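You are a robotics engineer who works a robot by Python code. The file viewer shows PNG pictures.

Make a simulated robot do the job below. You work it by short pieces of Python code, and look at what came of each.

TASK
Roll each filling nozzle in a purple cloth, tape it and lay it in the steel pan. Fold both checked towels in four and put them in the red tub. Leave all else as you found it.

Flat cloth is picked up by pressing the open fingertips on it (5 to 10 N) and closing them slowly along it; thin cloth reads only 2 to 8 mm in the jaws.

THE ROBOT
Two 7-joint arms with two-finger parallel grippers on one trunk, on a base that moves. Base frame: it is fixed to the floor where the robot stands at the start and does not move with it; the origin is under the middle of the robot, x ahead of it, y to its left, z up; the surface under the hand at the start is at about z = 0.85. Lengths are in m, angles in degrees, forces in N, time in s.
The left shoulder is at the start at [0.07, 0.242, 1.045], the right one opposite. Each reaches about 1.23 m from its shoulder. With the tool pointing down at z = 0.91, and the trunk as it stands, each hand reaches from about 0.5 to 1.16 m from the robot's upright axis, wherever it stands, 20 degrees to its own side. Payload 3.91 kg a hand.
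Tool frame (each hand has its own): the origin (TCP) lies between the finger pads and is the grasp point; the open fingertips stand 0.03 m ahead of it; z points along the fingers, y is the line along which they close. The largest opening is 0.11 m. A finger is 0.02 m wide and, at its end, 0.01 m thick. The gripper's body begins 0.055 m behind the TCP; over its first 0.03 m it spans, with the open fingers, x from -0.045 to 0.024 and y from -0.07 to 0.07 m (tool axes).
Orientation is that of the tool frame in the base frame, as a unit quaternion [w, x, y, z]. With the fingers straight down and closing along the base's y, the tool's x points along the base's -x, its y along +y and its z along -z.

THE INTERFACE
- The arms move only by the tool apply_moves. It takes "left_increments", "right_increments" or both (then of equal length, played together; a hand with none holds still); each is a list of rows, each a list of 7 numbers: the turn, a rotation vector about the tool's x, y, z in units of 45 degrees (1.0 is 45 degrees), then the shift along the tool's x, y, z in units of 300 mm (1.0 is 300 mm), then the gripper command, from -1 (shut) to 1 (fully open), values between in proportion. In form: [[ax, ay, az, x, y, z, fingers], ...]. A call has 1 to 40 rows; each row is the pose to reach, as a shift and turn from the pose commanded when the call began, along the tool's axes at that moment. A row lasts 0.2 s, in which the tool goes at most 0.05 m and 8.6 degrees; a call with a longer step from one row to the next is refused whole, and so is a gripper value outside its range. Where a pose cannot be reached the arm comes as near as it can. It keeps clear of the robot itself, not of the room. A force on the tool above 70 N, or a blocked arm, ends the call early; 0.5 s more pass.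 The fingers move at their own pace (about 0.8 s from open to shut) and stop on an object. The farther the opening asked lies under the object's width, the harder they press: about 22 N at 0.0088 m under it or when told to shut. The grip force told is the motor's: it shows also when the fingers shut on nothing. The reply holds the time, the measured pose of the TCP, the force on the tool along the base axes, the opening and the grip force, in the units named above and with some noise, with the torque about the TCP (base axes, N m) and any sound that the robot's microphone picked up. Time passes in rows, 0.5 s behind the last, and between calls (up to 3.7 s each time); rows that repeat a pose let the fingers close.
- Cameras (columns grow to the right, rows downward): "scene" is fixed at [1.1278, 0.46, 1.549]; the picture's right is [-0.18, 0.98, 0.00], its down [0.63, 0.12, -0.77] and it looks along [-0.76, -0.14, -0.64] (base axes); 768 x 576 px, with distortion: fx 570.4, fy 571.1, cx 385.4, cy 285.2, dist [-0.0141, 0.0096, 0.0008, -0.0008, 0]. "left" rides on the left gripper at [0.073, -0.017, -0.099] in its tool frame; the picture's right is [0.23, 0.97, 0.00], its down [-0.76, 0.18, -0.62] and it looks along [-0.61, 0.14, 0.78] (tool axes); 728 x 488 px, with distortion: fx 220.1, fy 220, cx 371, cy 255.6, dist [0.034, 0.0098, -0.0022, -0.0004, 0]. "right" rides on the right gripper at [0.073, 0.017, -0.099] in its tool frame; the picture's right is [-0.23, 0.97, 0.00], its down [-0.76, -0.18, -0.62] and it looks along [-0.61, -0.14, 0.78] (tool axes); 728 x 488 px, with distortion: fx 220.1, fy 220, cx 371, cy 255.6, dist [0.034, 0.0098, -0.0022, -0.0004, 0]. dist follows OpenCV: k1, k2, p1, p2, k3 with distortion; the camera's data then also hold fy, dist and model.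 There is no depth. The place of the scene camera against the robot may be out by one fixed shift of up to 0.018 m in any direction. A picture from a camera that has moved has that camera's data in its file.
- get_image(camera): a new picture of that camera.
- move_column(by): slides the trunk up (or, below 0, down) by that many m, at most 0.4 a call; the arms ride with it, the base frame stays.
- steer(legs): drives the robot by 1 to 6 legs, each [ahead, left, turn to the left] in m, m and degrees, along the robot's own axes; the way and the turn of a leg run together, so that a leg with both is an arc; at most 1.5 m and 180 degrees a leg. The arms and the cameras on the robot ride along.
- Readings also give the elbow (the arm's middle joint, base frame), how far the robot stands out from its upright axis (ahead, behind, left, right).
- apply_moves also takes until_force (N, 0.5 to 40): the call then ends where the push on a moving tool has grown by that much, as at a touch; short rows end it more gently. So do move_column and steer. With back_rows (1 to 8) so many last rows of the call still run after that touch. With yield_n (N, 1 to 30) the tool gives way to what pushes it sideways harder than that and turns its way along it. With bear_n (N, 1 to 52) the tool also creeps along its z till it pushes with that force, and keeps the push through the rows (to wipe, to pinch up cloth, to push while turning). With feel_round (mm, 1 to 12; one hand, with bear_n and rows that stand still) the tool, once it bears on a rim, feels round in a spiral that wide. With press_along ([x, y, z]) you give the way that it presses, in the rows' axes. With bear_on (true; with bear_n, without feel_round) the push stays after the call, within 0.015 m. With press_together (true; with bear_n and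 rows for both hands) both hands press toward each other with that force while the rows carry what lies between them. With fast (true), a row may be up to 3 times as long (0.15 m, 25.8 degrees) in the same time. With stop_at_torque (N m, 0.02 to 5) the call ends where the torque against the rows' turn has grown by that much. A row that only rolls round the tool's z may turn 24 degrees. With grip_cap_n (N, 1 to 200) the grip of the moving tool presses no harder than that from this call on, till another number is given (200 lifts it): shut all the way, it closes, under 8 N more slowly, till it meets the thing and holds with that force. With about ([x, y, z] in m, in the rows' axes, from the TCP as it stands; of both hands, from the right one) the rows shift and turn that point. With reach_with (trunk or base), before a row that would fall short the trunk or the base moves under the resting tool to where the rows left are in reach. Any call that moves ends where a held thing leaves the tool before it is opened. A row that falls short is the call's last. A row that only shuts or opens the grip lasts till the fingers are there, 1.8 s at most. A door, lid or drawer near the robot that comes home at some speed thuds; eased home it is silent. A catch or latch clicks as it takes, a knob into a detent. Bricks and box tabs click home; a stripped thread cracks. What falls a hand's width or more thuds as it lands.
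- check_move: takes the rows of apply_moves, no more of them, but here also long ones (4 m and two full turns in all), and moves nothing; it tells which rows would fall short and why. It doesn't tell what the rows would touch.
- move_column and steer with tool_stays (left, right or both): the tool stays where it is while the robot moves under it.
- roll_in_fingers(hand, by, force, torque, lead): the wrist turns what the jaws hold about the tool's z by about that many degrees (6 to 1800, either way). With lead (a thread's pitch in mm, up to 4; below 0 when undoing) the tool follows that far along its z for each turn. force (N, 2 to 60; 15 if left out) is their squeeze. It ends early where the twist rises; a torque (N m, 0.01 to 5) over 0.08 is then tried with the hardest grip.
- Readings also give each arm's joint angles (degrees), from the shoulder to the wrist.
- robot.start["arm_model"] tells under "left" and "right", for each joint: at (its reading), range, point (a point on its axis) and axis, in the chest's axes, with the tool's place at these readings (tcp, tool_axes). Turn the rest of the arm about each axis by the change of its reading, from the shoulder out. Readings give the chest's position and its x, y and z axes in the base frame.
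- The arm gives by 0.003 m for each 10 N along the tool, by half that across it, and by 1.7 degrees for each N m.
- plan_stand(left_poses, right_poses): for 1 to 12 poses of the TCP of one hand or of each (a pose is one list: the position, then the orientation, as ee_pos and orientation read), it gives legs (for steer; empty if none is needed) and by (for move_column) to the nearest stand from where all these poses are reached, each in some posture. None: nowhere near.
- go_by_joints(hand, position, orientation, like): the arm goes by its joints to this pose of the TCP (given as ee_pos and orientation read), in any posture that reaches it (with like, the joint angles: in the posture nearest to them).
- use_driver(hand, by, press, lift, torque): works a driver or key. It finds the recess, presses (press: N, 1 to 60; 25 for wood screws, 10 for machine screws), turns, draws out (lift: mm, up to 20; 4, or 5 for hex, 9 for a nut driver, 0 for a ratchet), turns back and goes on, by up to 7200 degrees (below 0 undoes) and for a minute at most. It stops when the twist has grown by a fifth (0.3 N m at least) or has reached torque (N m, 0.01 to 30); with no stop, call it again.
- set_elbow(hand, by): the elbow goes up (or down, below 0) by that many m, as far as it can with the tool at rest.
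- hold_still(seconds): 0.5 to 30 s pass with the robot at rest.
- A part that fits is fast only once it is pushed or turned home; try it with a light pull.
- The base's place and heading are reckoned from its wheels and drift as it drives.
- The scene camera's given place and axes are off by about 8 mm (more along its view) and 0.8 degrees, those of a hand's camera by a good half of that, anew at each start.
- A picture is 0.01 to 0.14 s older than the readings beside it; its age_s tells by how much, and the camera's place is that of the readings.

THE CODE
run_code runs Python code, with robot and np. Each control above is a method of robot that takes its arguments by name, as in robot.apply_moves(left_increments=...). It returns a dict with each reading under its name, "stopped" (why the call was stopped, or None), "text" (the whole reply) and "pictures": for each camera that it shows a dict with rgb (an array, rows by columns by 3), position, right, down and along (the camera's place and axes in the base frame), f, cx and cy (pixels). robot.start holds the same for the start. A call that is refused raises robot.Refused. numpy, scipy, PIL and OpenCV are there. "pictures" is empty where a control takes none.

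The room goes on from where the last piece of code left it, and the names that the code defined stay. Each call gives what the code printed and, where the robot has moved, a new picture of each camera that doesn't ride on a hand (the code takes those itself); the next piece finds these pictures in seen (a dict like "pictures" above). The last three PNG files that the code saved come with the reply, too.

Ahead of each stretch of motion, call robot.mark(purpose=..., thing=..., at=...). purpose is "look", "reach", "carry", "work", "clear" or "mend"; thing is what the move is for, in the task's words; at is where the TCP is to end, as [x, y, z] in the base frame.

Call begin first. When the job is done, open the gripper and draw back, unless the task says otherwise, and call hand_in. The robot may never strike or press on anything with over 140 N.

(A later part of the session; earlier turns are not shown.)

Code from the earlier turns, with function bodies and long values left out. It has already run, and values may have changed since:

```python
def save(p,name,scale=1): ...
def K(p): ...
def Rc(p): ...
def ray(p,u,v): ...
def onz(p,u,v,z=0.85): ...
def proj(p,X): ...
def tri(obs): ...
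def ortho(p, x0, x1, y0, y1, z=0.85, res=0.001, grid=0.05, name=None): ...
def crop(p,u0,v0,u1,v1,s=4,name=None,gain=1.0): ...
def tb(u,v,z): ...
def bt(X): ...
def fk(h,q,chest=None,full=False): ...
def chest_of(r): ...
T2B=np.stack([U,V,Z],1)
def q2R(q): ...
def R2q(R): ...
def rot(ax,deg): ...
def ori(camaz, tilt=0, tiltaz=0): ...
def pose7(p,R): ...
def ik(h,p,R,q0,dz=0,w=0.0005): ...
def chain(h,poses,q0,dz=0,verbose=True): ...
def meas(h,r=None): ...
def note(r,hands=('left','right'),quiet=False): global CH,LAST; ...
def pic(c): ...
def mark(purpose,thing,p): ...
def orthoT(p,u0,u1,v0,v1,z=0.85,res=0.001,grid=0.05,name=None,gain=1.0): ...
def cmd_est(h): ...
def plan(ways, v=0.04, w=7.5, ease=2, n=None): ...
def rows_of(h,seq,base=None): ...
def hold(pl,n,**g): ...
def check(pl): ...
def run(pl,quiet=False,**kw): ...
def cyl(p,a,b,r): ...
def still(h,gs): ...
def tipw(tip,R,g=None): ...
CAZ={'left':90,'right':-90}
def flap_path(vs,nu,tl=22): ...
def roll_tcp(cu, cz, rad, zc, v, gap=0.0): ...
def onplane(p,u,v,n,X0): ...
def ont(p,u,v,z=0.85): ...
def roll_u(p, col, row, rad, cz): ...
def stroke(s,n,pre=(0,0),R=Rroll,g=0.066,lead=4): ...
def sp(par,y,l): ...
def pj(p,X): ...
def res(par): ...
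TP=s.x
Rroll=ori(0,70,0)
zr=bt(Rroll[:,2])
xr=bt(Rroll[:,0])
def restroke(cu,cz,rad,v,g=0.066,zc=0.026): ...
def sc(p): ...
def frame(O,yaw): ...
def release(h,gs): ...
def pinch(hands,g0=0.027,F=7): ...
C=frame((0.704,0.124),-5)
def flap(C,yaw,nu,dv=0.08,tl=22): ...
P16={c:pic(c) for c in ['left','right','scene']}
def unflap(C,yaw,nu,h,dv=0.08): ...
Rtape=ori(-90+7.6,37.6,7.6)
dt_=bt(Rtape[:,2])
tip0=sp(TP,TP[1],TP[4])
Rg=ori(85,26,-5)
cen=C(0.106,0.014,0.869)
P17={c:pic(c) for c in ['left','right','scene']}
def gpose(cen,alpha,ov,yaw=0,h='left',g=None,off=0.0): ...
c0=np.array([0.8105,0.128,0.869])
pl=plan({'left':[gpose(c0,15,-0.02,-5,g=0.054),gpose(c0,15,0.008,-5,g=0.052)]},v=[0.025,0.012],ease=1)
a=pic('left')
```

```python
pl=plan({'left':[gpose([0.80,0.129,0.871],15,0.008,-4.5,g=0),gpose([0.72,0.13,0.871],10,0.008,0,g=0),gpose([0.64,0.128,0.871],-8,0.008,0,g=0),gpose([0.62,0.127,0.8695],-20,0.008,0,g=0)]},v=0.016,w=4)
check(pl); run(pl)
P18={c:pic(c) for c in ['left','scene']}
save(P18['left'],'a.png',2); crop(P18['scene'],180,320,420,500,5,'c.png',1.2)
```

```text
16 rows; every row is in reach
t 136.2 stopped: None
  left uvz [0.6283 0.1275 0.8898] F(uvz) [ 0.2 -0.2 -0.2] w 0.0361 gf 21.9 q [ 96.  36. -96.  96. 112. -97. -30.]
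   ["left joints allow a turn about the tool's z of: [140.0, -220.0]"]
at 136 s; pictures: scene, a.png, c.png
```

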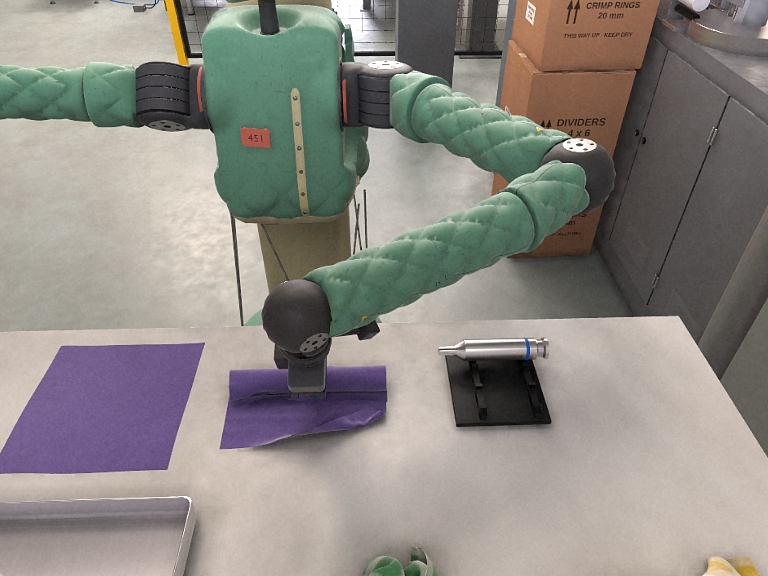

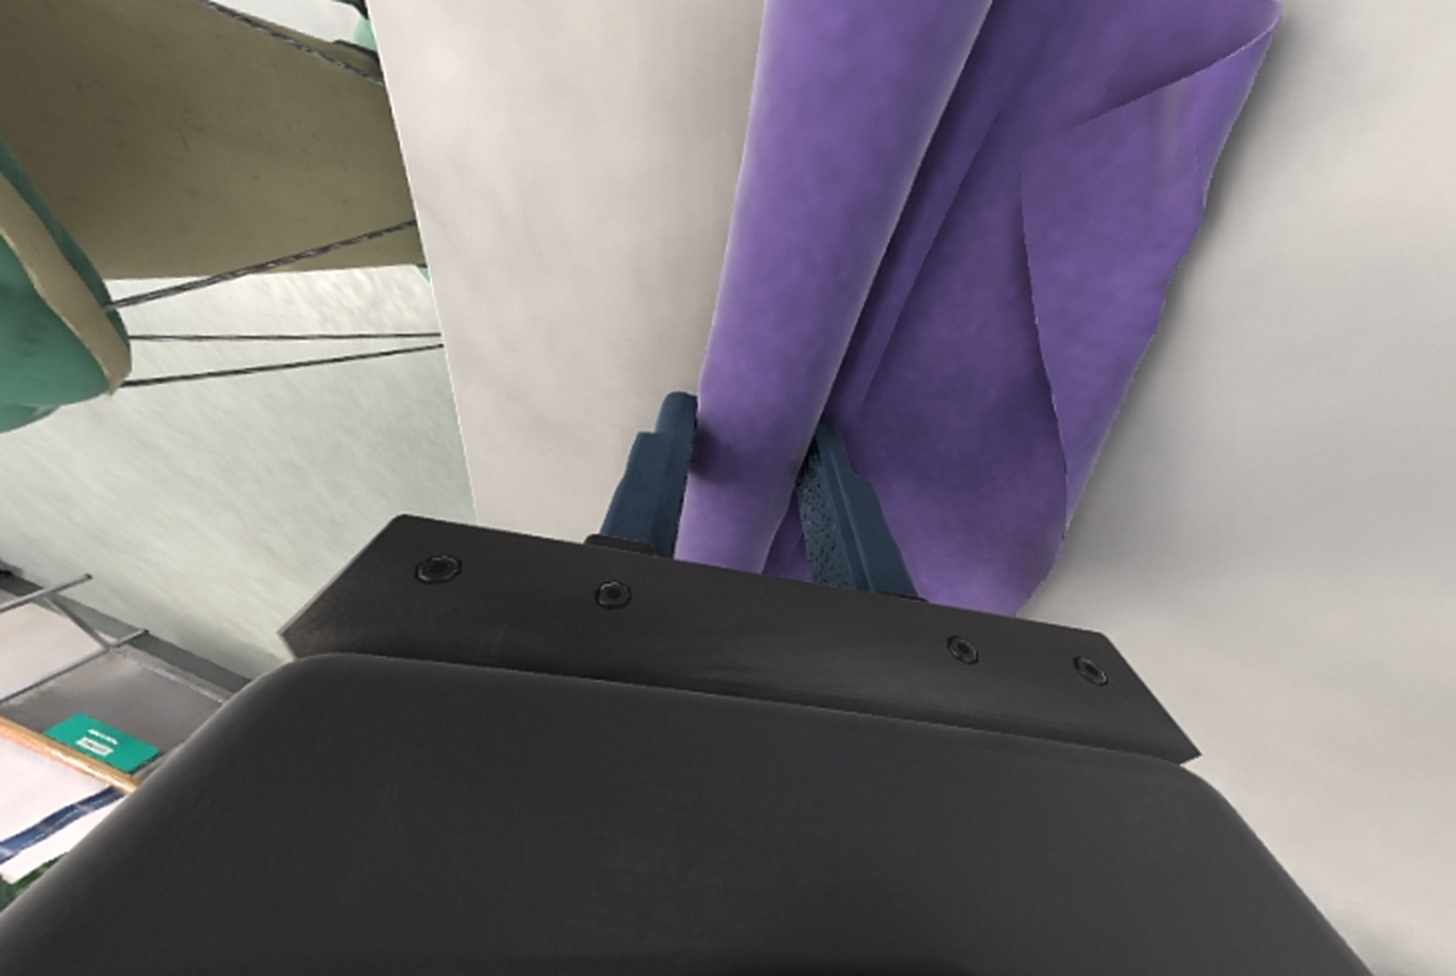

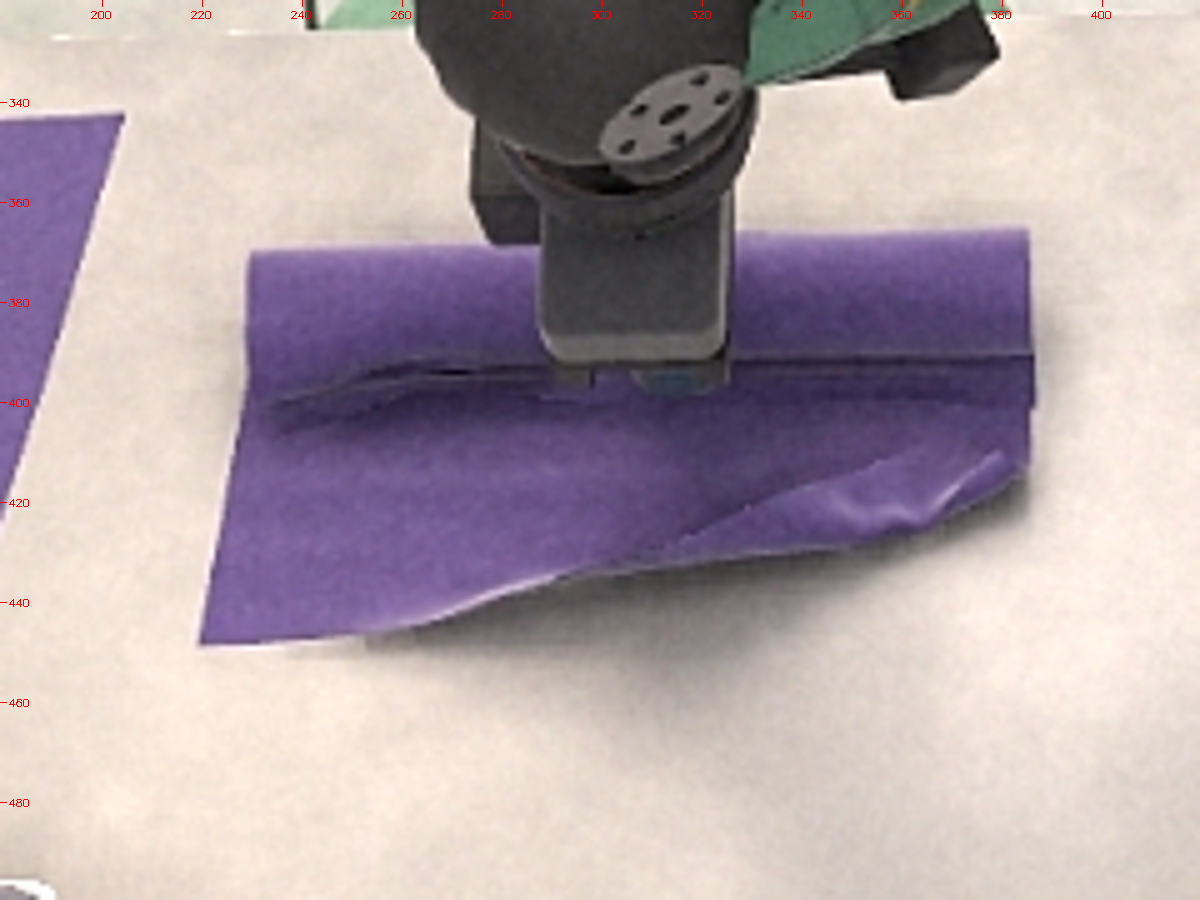

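```python
L18=P18['left'];S18=sc(P18['scene'])
crop(P18['scene'],280,385,400,450,10,'a.png',1.5)
crop(L18,450,0,660,300,4,'b.png',1.5)
orthoT(L18,0.58,0.76,0.0,0.26,z=0.852,res=0.00025,grid=0.02,name='c.png',gain=1.4)
# height along the ear's edge: match the hand camera's edge points to the edge line in the scene picture
for u,v in [(510.5,90),(514,130),(520,170),(528,205),(533,240)]:
    print((u,v),[(z,np.round(ont(L18,u,v,z)[:2],3),np.round(pj(S18,ont(L18,u,v,z))[0],1)) for z in (0.851,0.86,0.87)])
```

```text
(510.5, 90) [(0.851, array([0.66, 0.21]), array([369.2, 405.3])), (0.86, array([0.659, 0.209]), array([368.8, 401. ])), (0.87, array([0.658, 0.208]), array([368.2, 396.2]))]
(514, 130) [(0.851, array([0.67 , 0.197]), array([360.9, 410.7])), (0.86, array([0.668, 0.197]), array([360.9, 406.1])), (0.87, array([0.666, 0.197]), array([360.9, 400.9]))]
(520, 170) [(0.851, array([0.682, 0.182]), array([351.1, 417.7])), (0.86, array([0.68 , 0.183]), array([351.7, 412.6])), (0.87, array([0.677, 0.185]), array([352.4, 406.8]))]
(528, 205) [(0.851, array([0.696, 0.168]), array([341.2, 425.4])), (0.86, array([0.692, 0.17 ]), array([342.4, 419.8])), (0.87, array([0.689, 0.172]), array([343.8, 413.4]))]
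(533, 240) [(0.851, array([0.71 , 0.151]), array([329.2, 433.6])), (0.86, array([0.705, 0.154]), array([331.2, 427.4])), (0.87, array([0.701, 0.158]), array([333.5, 420.4]))]
at 136 s; pictures: a.png, b.png, c.png
```

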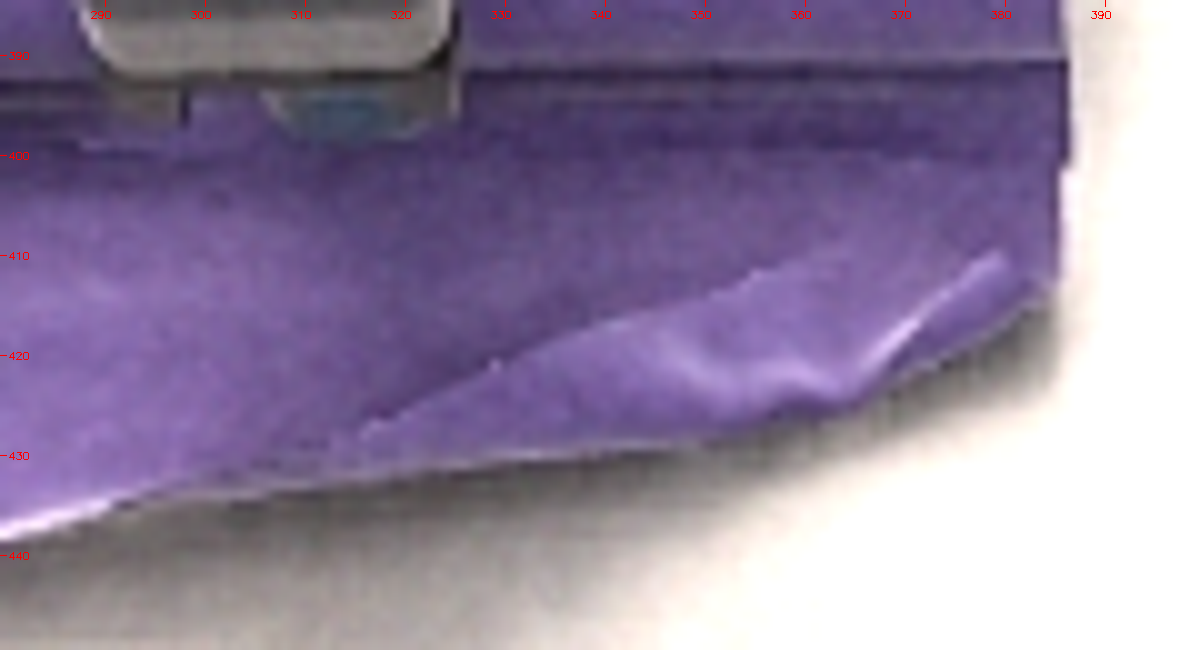

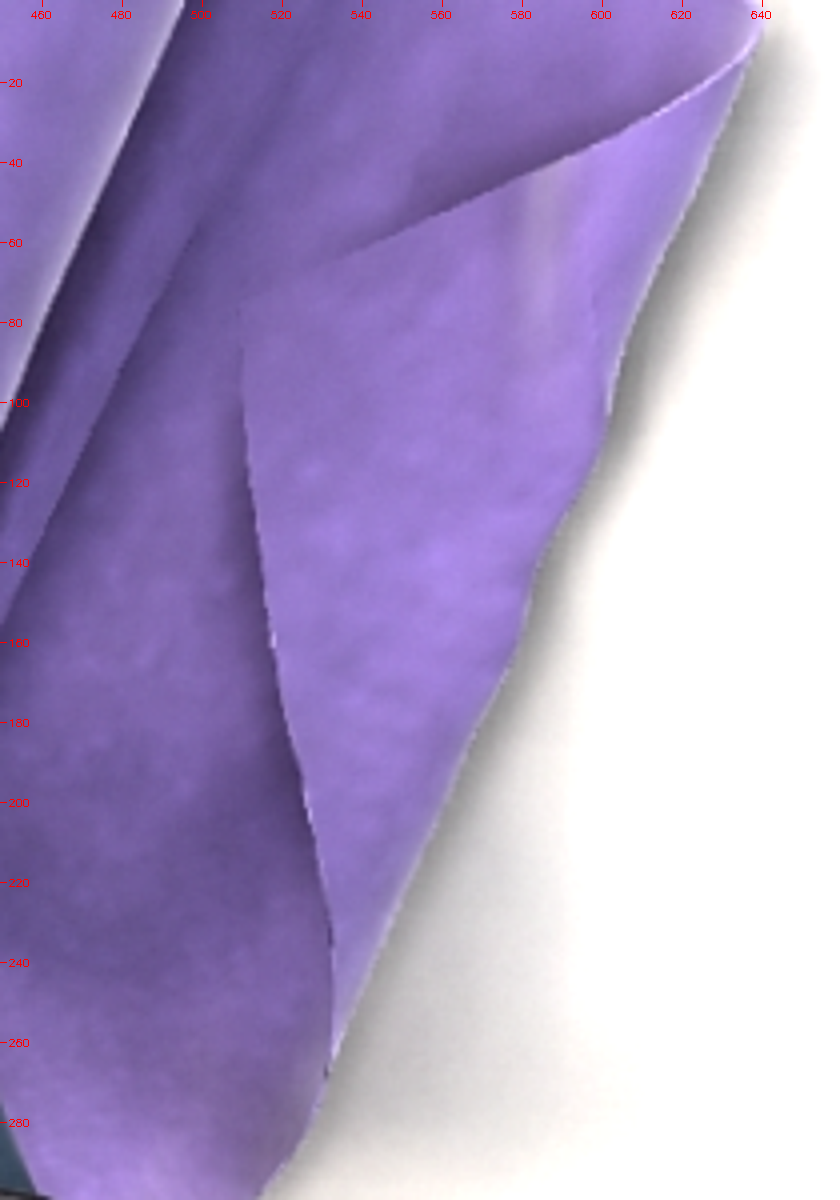

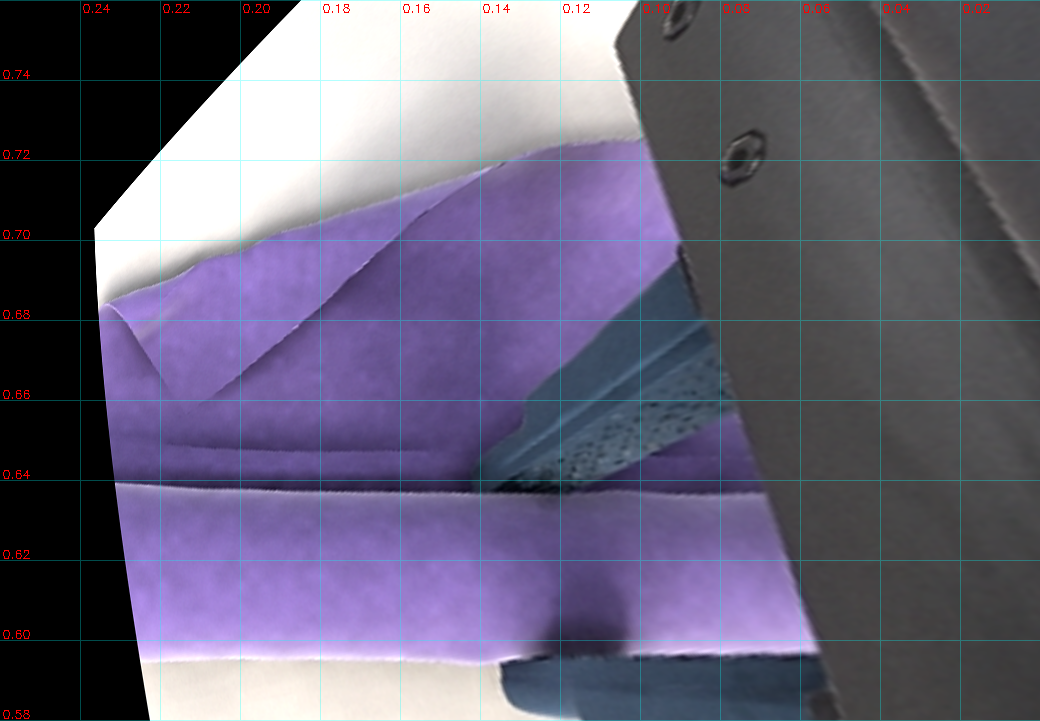

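```python
c1=np.array([0.62,0.127,0.8695])
mark('mend','purple cloth',tb(0.75,0.22,0.884))
pl=plan({'left':[gpose(c1+[0,0,0.0005],-20,0.008,g=0.044),gpose(c1,-20,-0.025,g=0.046),([0.665,0.128,0.935],ori(90,8,180),0.012),([0.678,0.13,0.90],ori(90),0.004),([0.678,0.135,0.8845],None,0.004)]},v=[0.01,0.015,0.025,0.02,0.008],ease=1)
pl['left']=pl['left'][:1]*2+pl['left'][1:]
pl['left'][0]=pl['left'][1]=gpose(c1+[0,0,0.0005],-20,0.008,g=0.044)
run(pl)
a=pic('left')
pl=plan({'left':[([0.69,0.175,0.884],ori(90),0.004),([0.715,0.203,0.884],None,0.004),([0.755,0.22,0.884],None,0.004)]},v=0.01,ease=1)
run(pl)
P19={c:pic(c) for c in ['left','scene']}
save(a,'a.png',1.5);save(P19['left'],'b.png',1.5); crop(P19['scene'],180,320,420,500,5,'c.png',1.2)
```

```text
t 139.4 stopped: None
  left uvz [0.6777 0.1342 0.8843] F(uvz) [-0.1  0.  -0.3] w 0.0045 gf 0.0 q [ 98.  37. -97.  99.  95. -86. -29.]
   ["left joints allow a turn about the tool's z of: [140.0, -200.0]"]
t 142.7 stopped: None
  left uvz [0.7546 0.2203 0.8849] F(uvz) [-0.2  0.  -0.3] w 0.0045 gf 0.1 q [ 98.  39. -98.  88.  96. -87. -42.]
   ["left joints allow a turn about the tool's z of: [130.0, -210.0]"]
at 143 s; pictures: scene, a.png, b.png, c.png
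```

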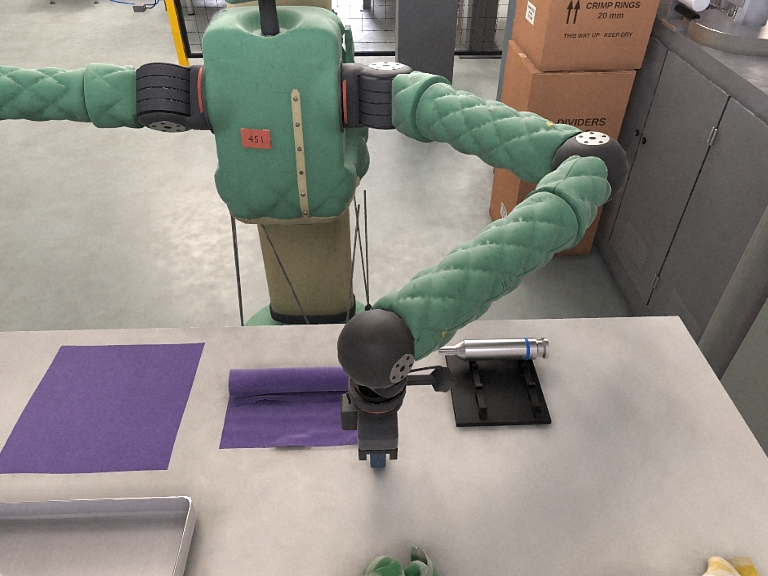

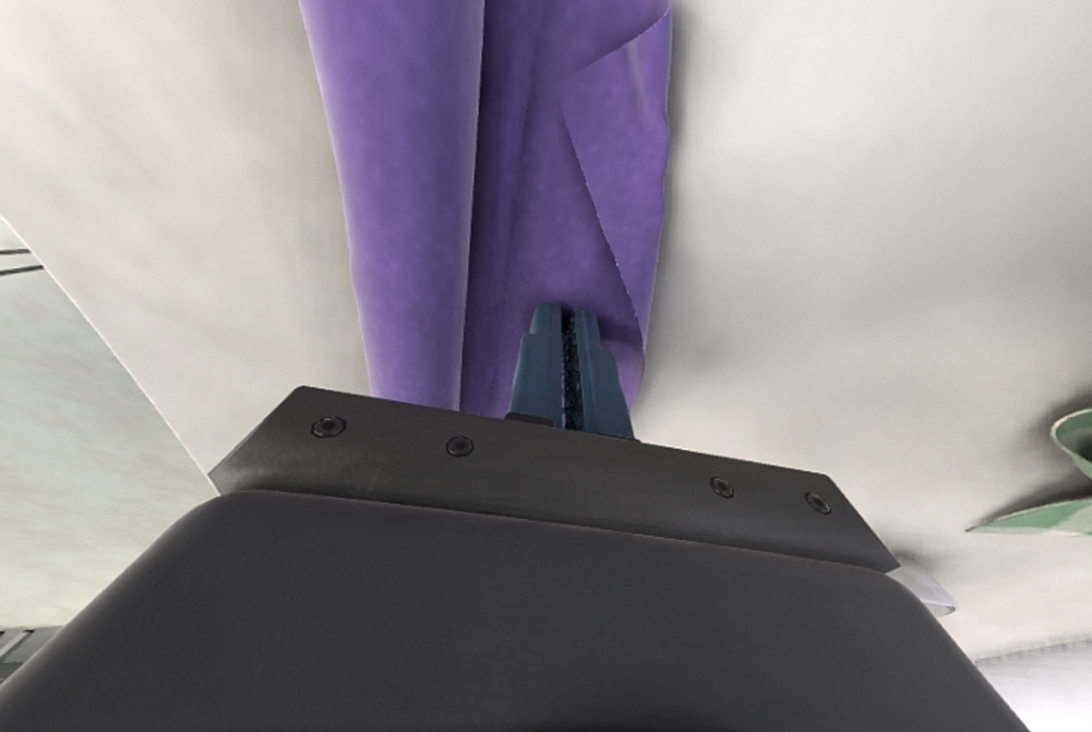

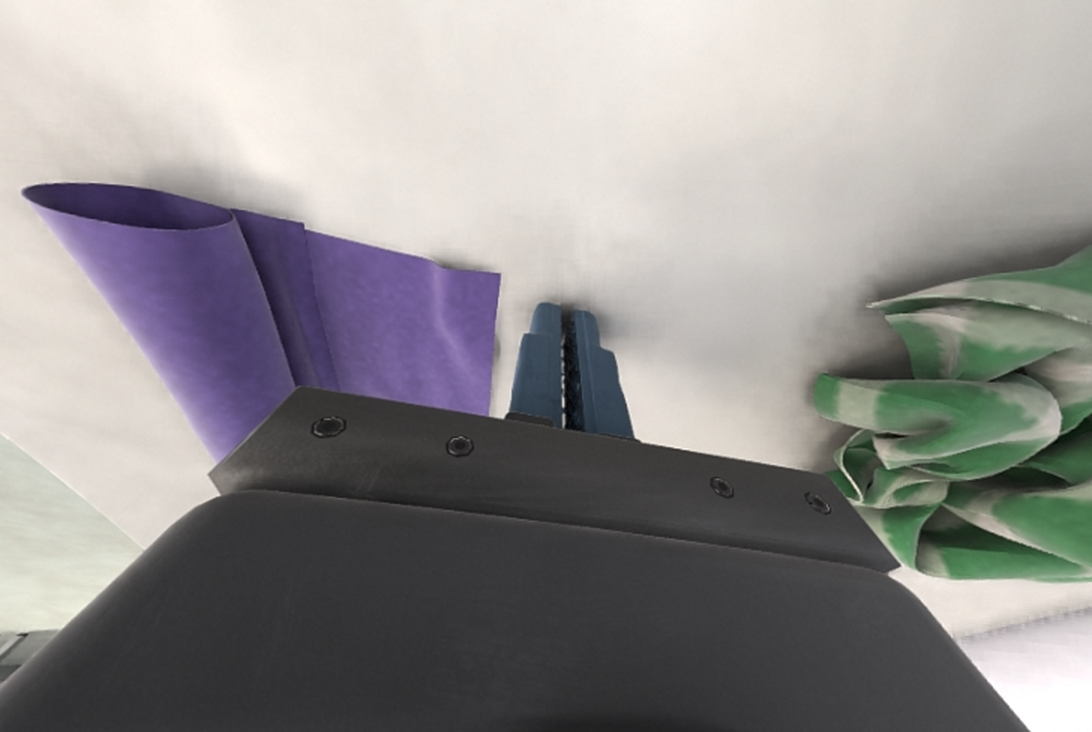

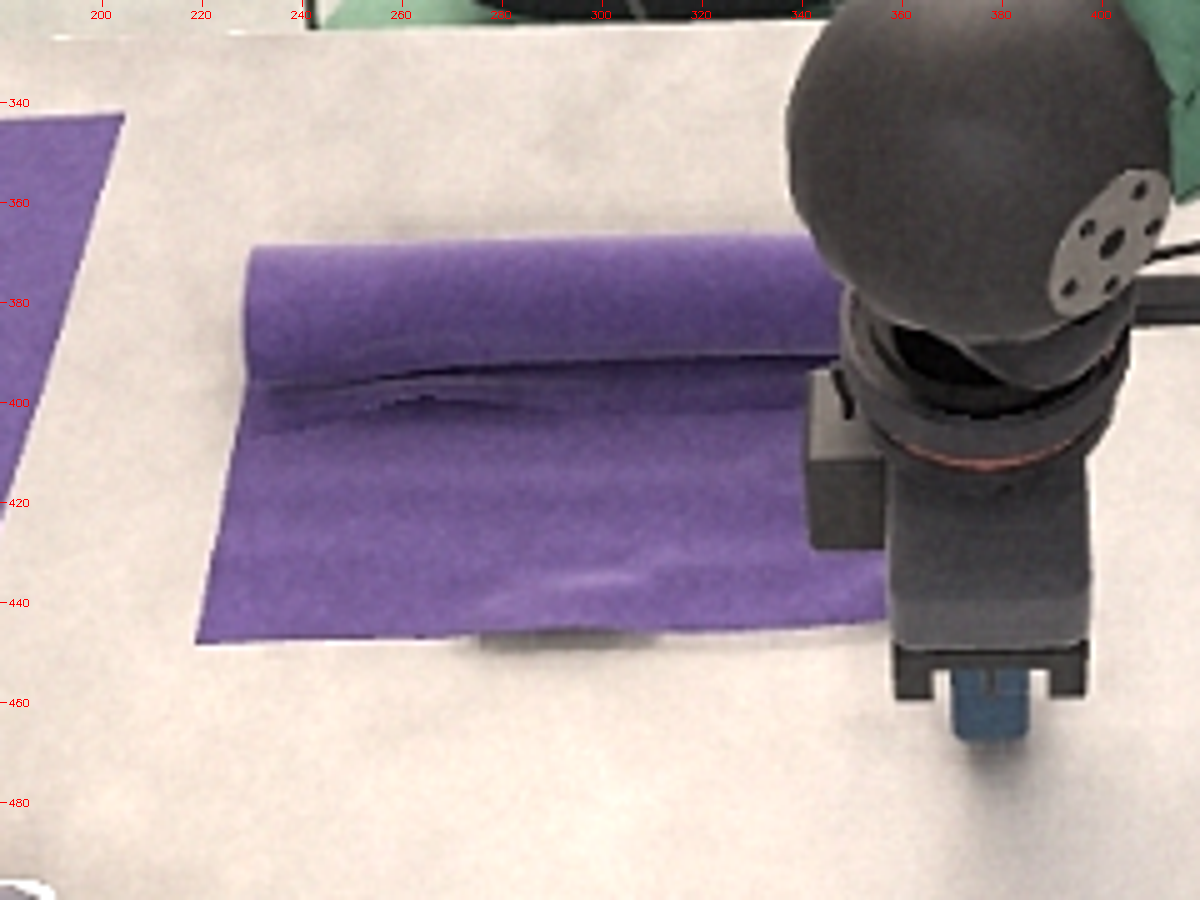

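```python
cu=roll_u(P19['scene'],300,367.3,0.0195,0.869)-0.003; print(cu)
a0=roll_tcp(cu,0.869,0.0187,0.023,0.125,0.002)
mark('work','purple cloth',T2B@(a0+0.052*(zr+[1,0,0])))
pl=plan({'left':[([0.735,0.21,0.93],ori(80,5,0),0.02),([0.66,0.16,0.965],ori(40,35,0),0.05),(a0+xr*0.02,Rroll,0.066),(a0,Rroll,0.066)]},v=[0.03,0.04,0.04,0.01])
check(pl); run(pl)
r=run(stroke(0.052,18,R=Rroll,lead=3),bear_n=6,press_along=[-1,0,0])
P20={c:pic(c) for c in ['left','scene']}
save(P20['left'],'a.png',1.5); crop(P20['scene'],180,320,420,500,5,'c.png',1.2)
```

```text
0.6189236784208177
20 rows; every row is in reach
t 147.0 stopped: None
  left uvz [0.6081 0.1245 0.9054] F(uvz) [ 2.7  2.2 -0.6] w 0.0644 gf 0.0 q [ 104.   42. -116.  131.   15.  -81.  -73.]
   ["left joints allow a turn about the tool's z of: [130.0, -340.0]"]
t 151.5 stopped: None
  left uvz [0.7068 0.1248 0.885 ] F(uvz) [4.  1.7 7.8] w 0.0644 gf 0.1 q [ 101.   40. -115.  118.   14.  -71.  -75.]
   ["left joints allow a turn about the tool's z of: [120.0, -340.0]"]
at 152 s; pictures: scene, a.png, c.png
```

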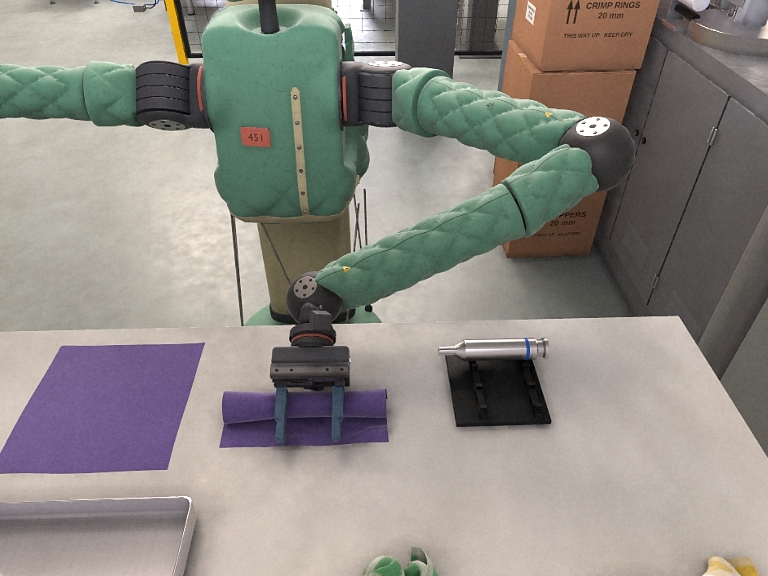

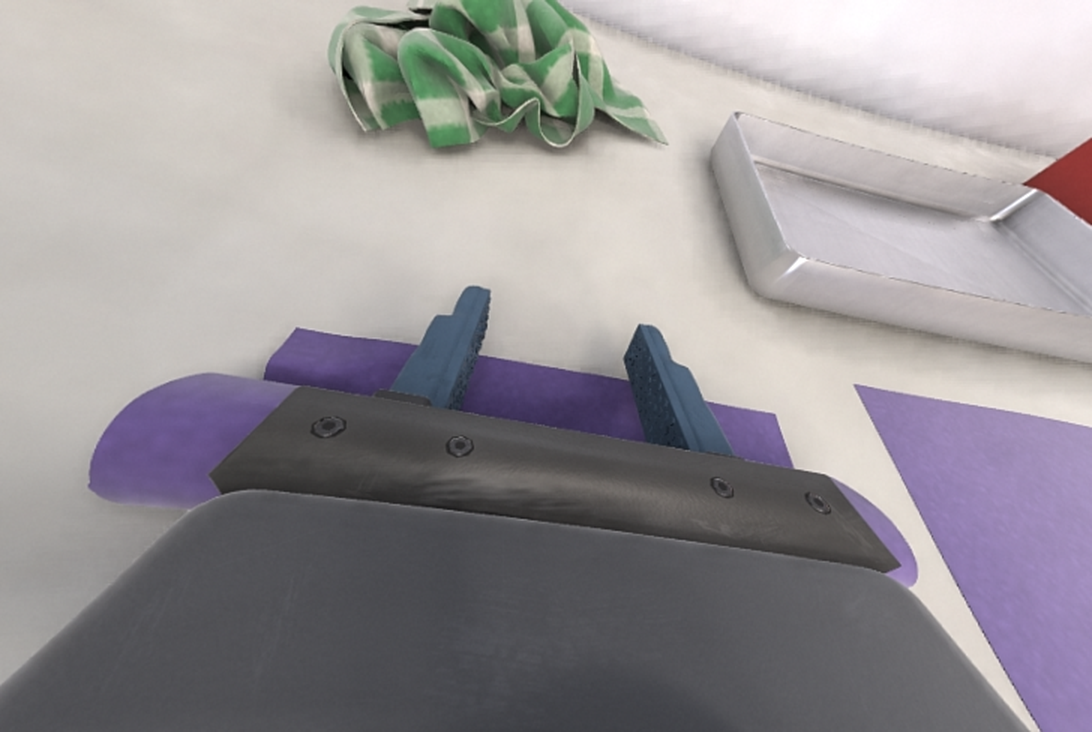

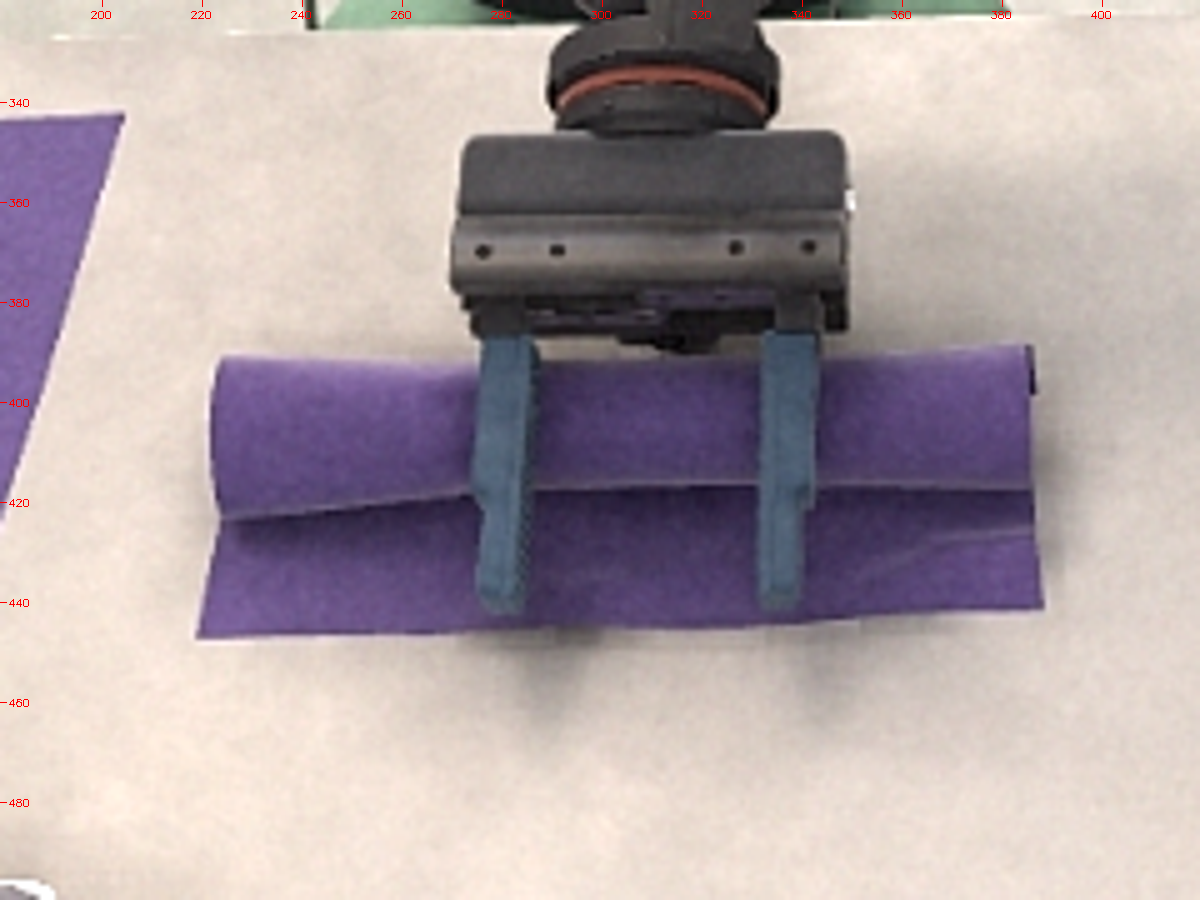

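```python
cu=roll_u(P20['scene'],310,391.7,0.0195,0.869)-0.003; print(cu, ont(sc(P20['scene']),310,445))
pl=restroke(cu,0.8695,0.019,0.125,zc=0.023)
mark('work','purple cloth',T2B@(pl['left'][-1][0]+0.055*(zr+[1,0,0])))
run(pl)
sA=pic('scene'); print(roll_u(sA,370,391,0.0195,0.8685))
r=run(stroke(0.055,18,R=Rroll,lead=3),bear_n=6,press_along=[-1,0,0])
P21={c:pic(c) for c in ['left','scene']}
crop(sA,180,320,420,500,4,'b.png',1.2);save(P21['left'],'a.png',1.5); crop(P21['scene'],180,340,420,520,5,'c.png',1.2)
```

```text
0.6679753451596727 [0.7274 0.1241 0.85  ]
t 153.3 stopped: None
  left uvz [0.658  0.1252 0.9039] F(uvz) [ 2.9  2.1 -0.1] w 0.0644 gf 0.0 q [ 103.   42. -115.  125.   15.  -76.  -75.]
   ["left joints allow a turn about the tool's z of: [120.0, -340.0]"]
0.6719722556845945
t 158.0 stopped: None
  left uvz [0.7633 0.1244 0.8846] F(uvz) [3.3 2.7 7.1] w 0.0644 gf 0.1 q [ 100.   38. -113.  111.   16.  -66.  -78.]
   ["left joints allow a turn about the tool's z of: [120.0, -330.0]"]
at 158 s; pictures: scene, b.png, a.png, c.png
```

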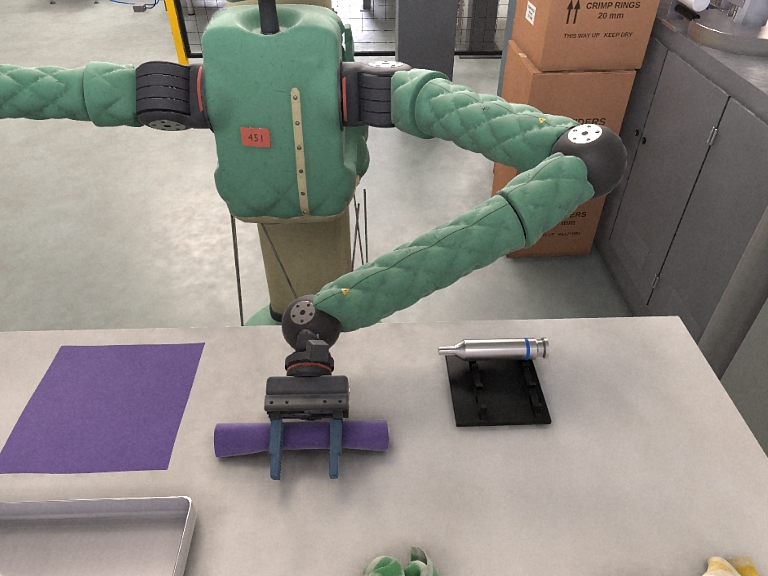

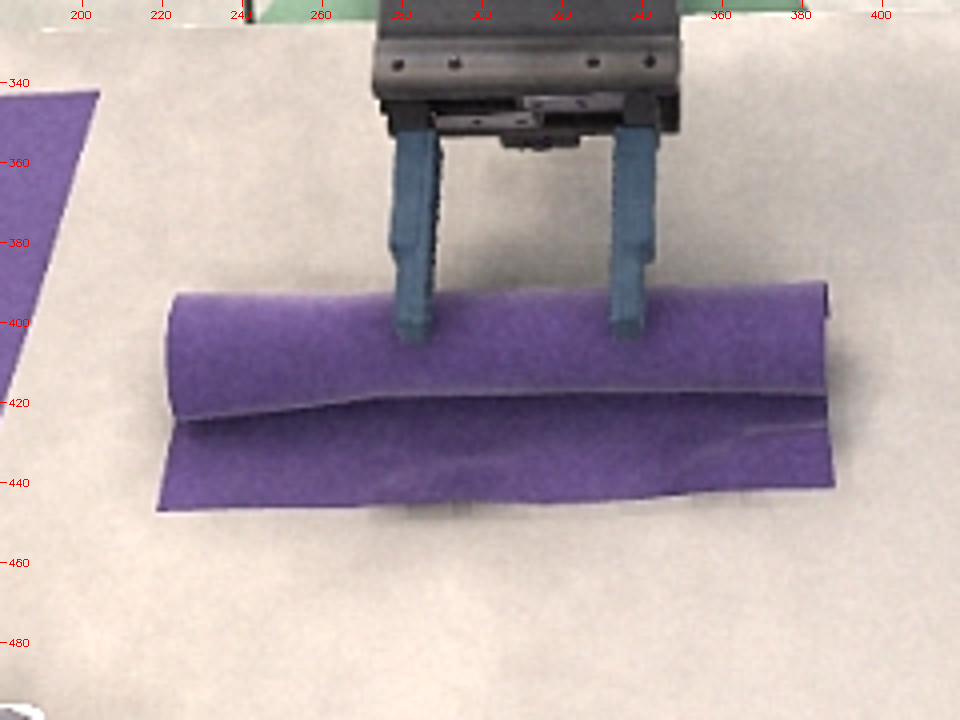

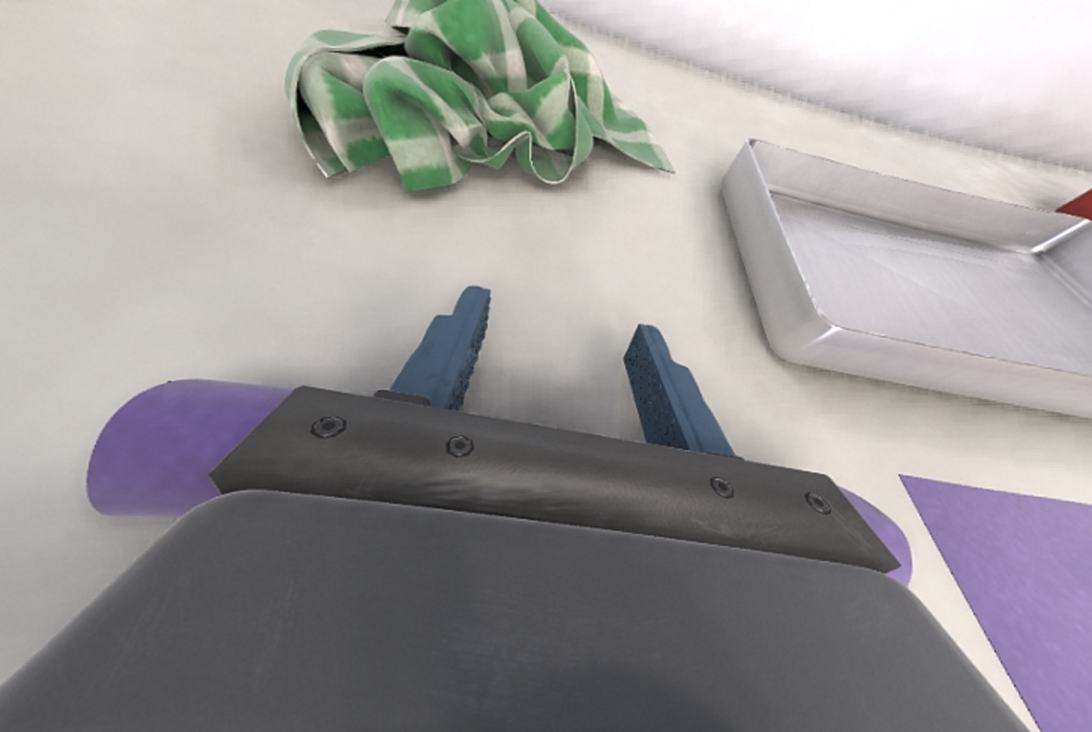

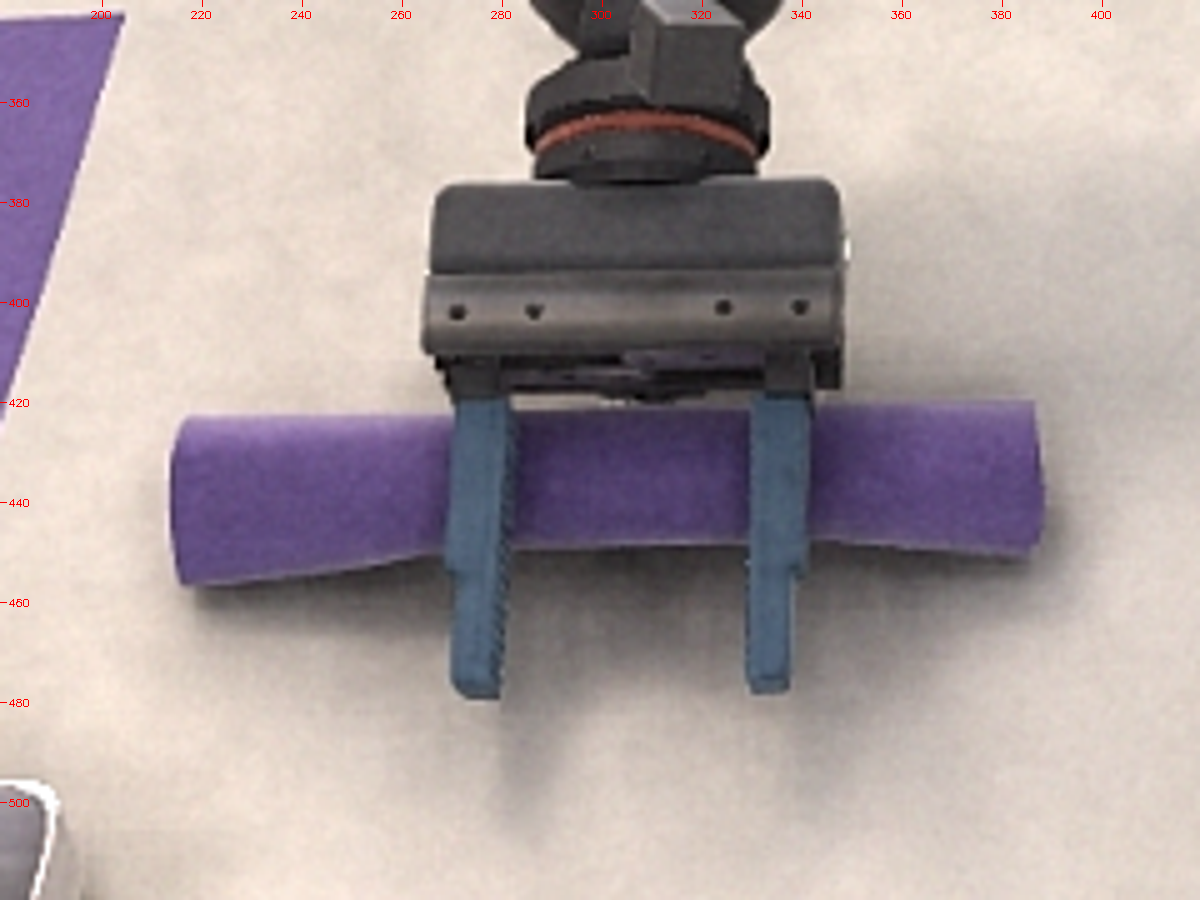

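```python
cu=roll_u(P21['scene'],300,421.3,0.0195,0.870)-0.004; print(cu)
p=bt(meas('left')[0])
c2=np.array([cu,0.13,0.870])
mark('work','purple cloth',T2B@gpose(c2,28,0.005)[0])
pl=plan({'left':[(p+xr*0.014-zr*0.004,None,0.064),([0.735,0.126,0.935],ori(25,50,0),0.058),gpose(c2,28,-0.04,g=0.054,off=0.003)]},v=[0.01,0.03,0.03])
check(pl); run(pl)
P22={c:pic(c) for c in ['left','scene']}
save(P22['left'],'a.png',2); crop(P22['scene'],180,340,420,520,5,'c.png',1.2)
```

```text
0.7211062855473311
17 rows; every row is in reach
t 162.0 stopped: None
  left uvz [0.6913 0.1306 0.931 ] F(uvz) [ 0.8  0.9 -0.5] w 0.0554 gf 0.0 q [ 94.  41. -90. 110.  67. -82. -20.]
   ["left joints allow a turn about the tool's z of: [160.0, -220.0]"]
at 162 s; pictures: scene, a.png, c.png
```

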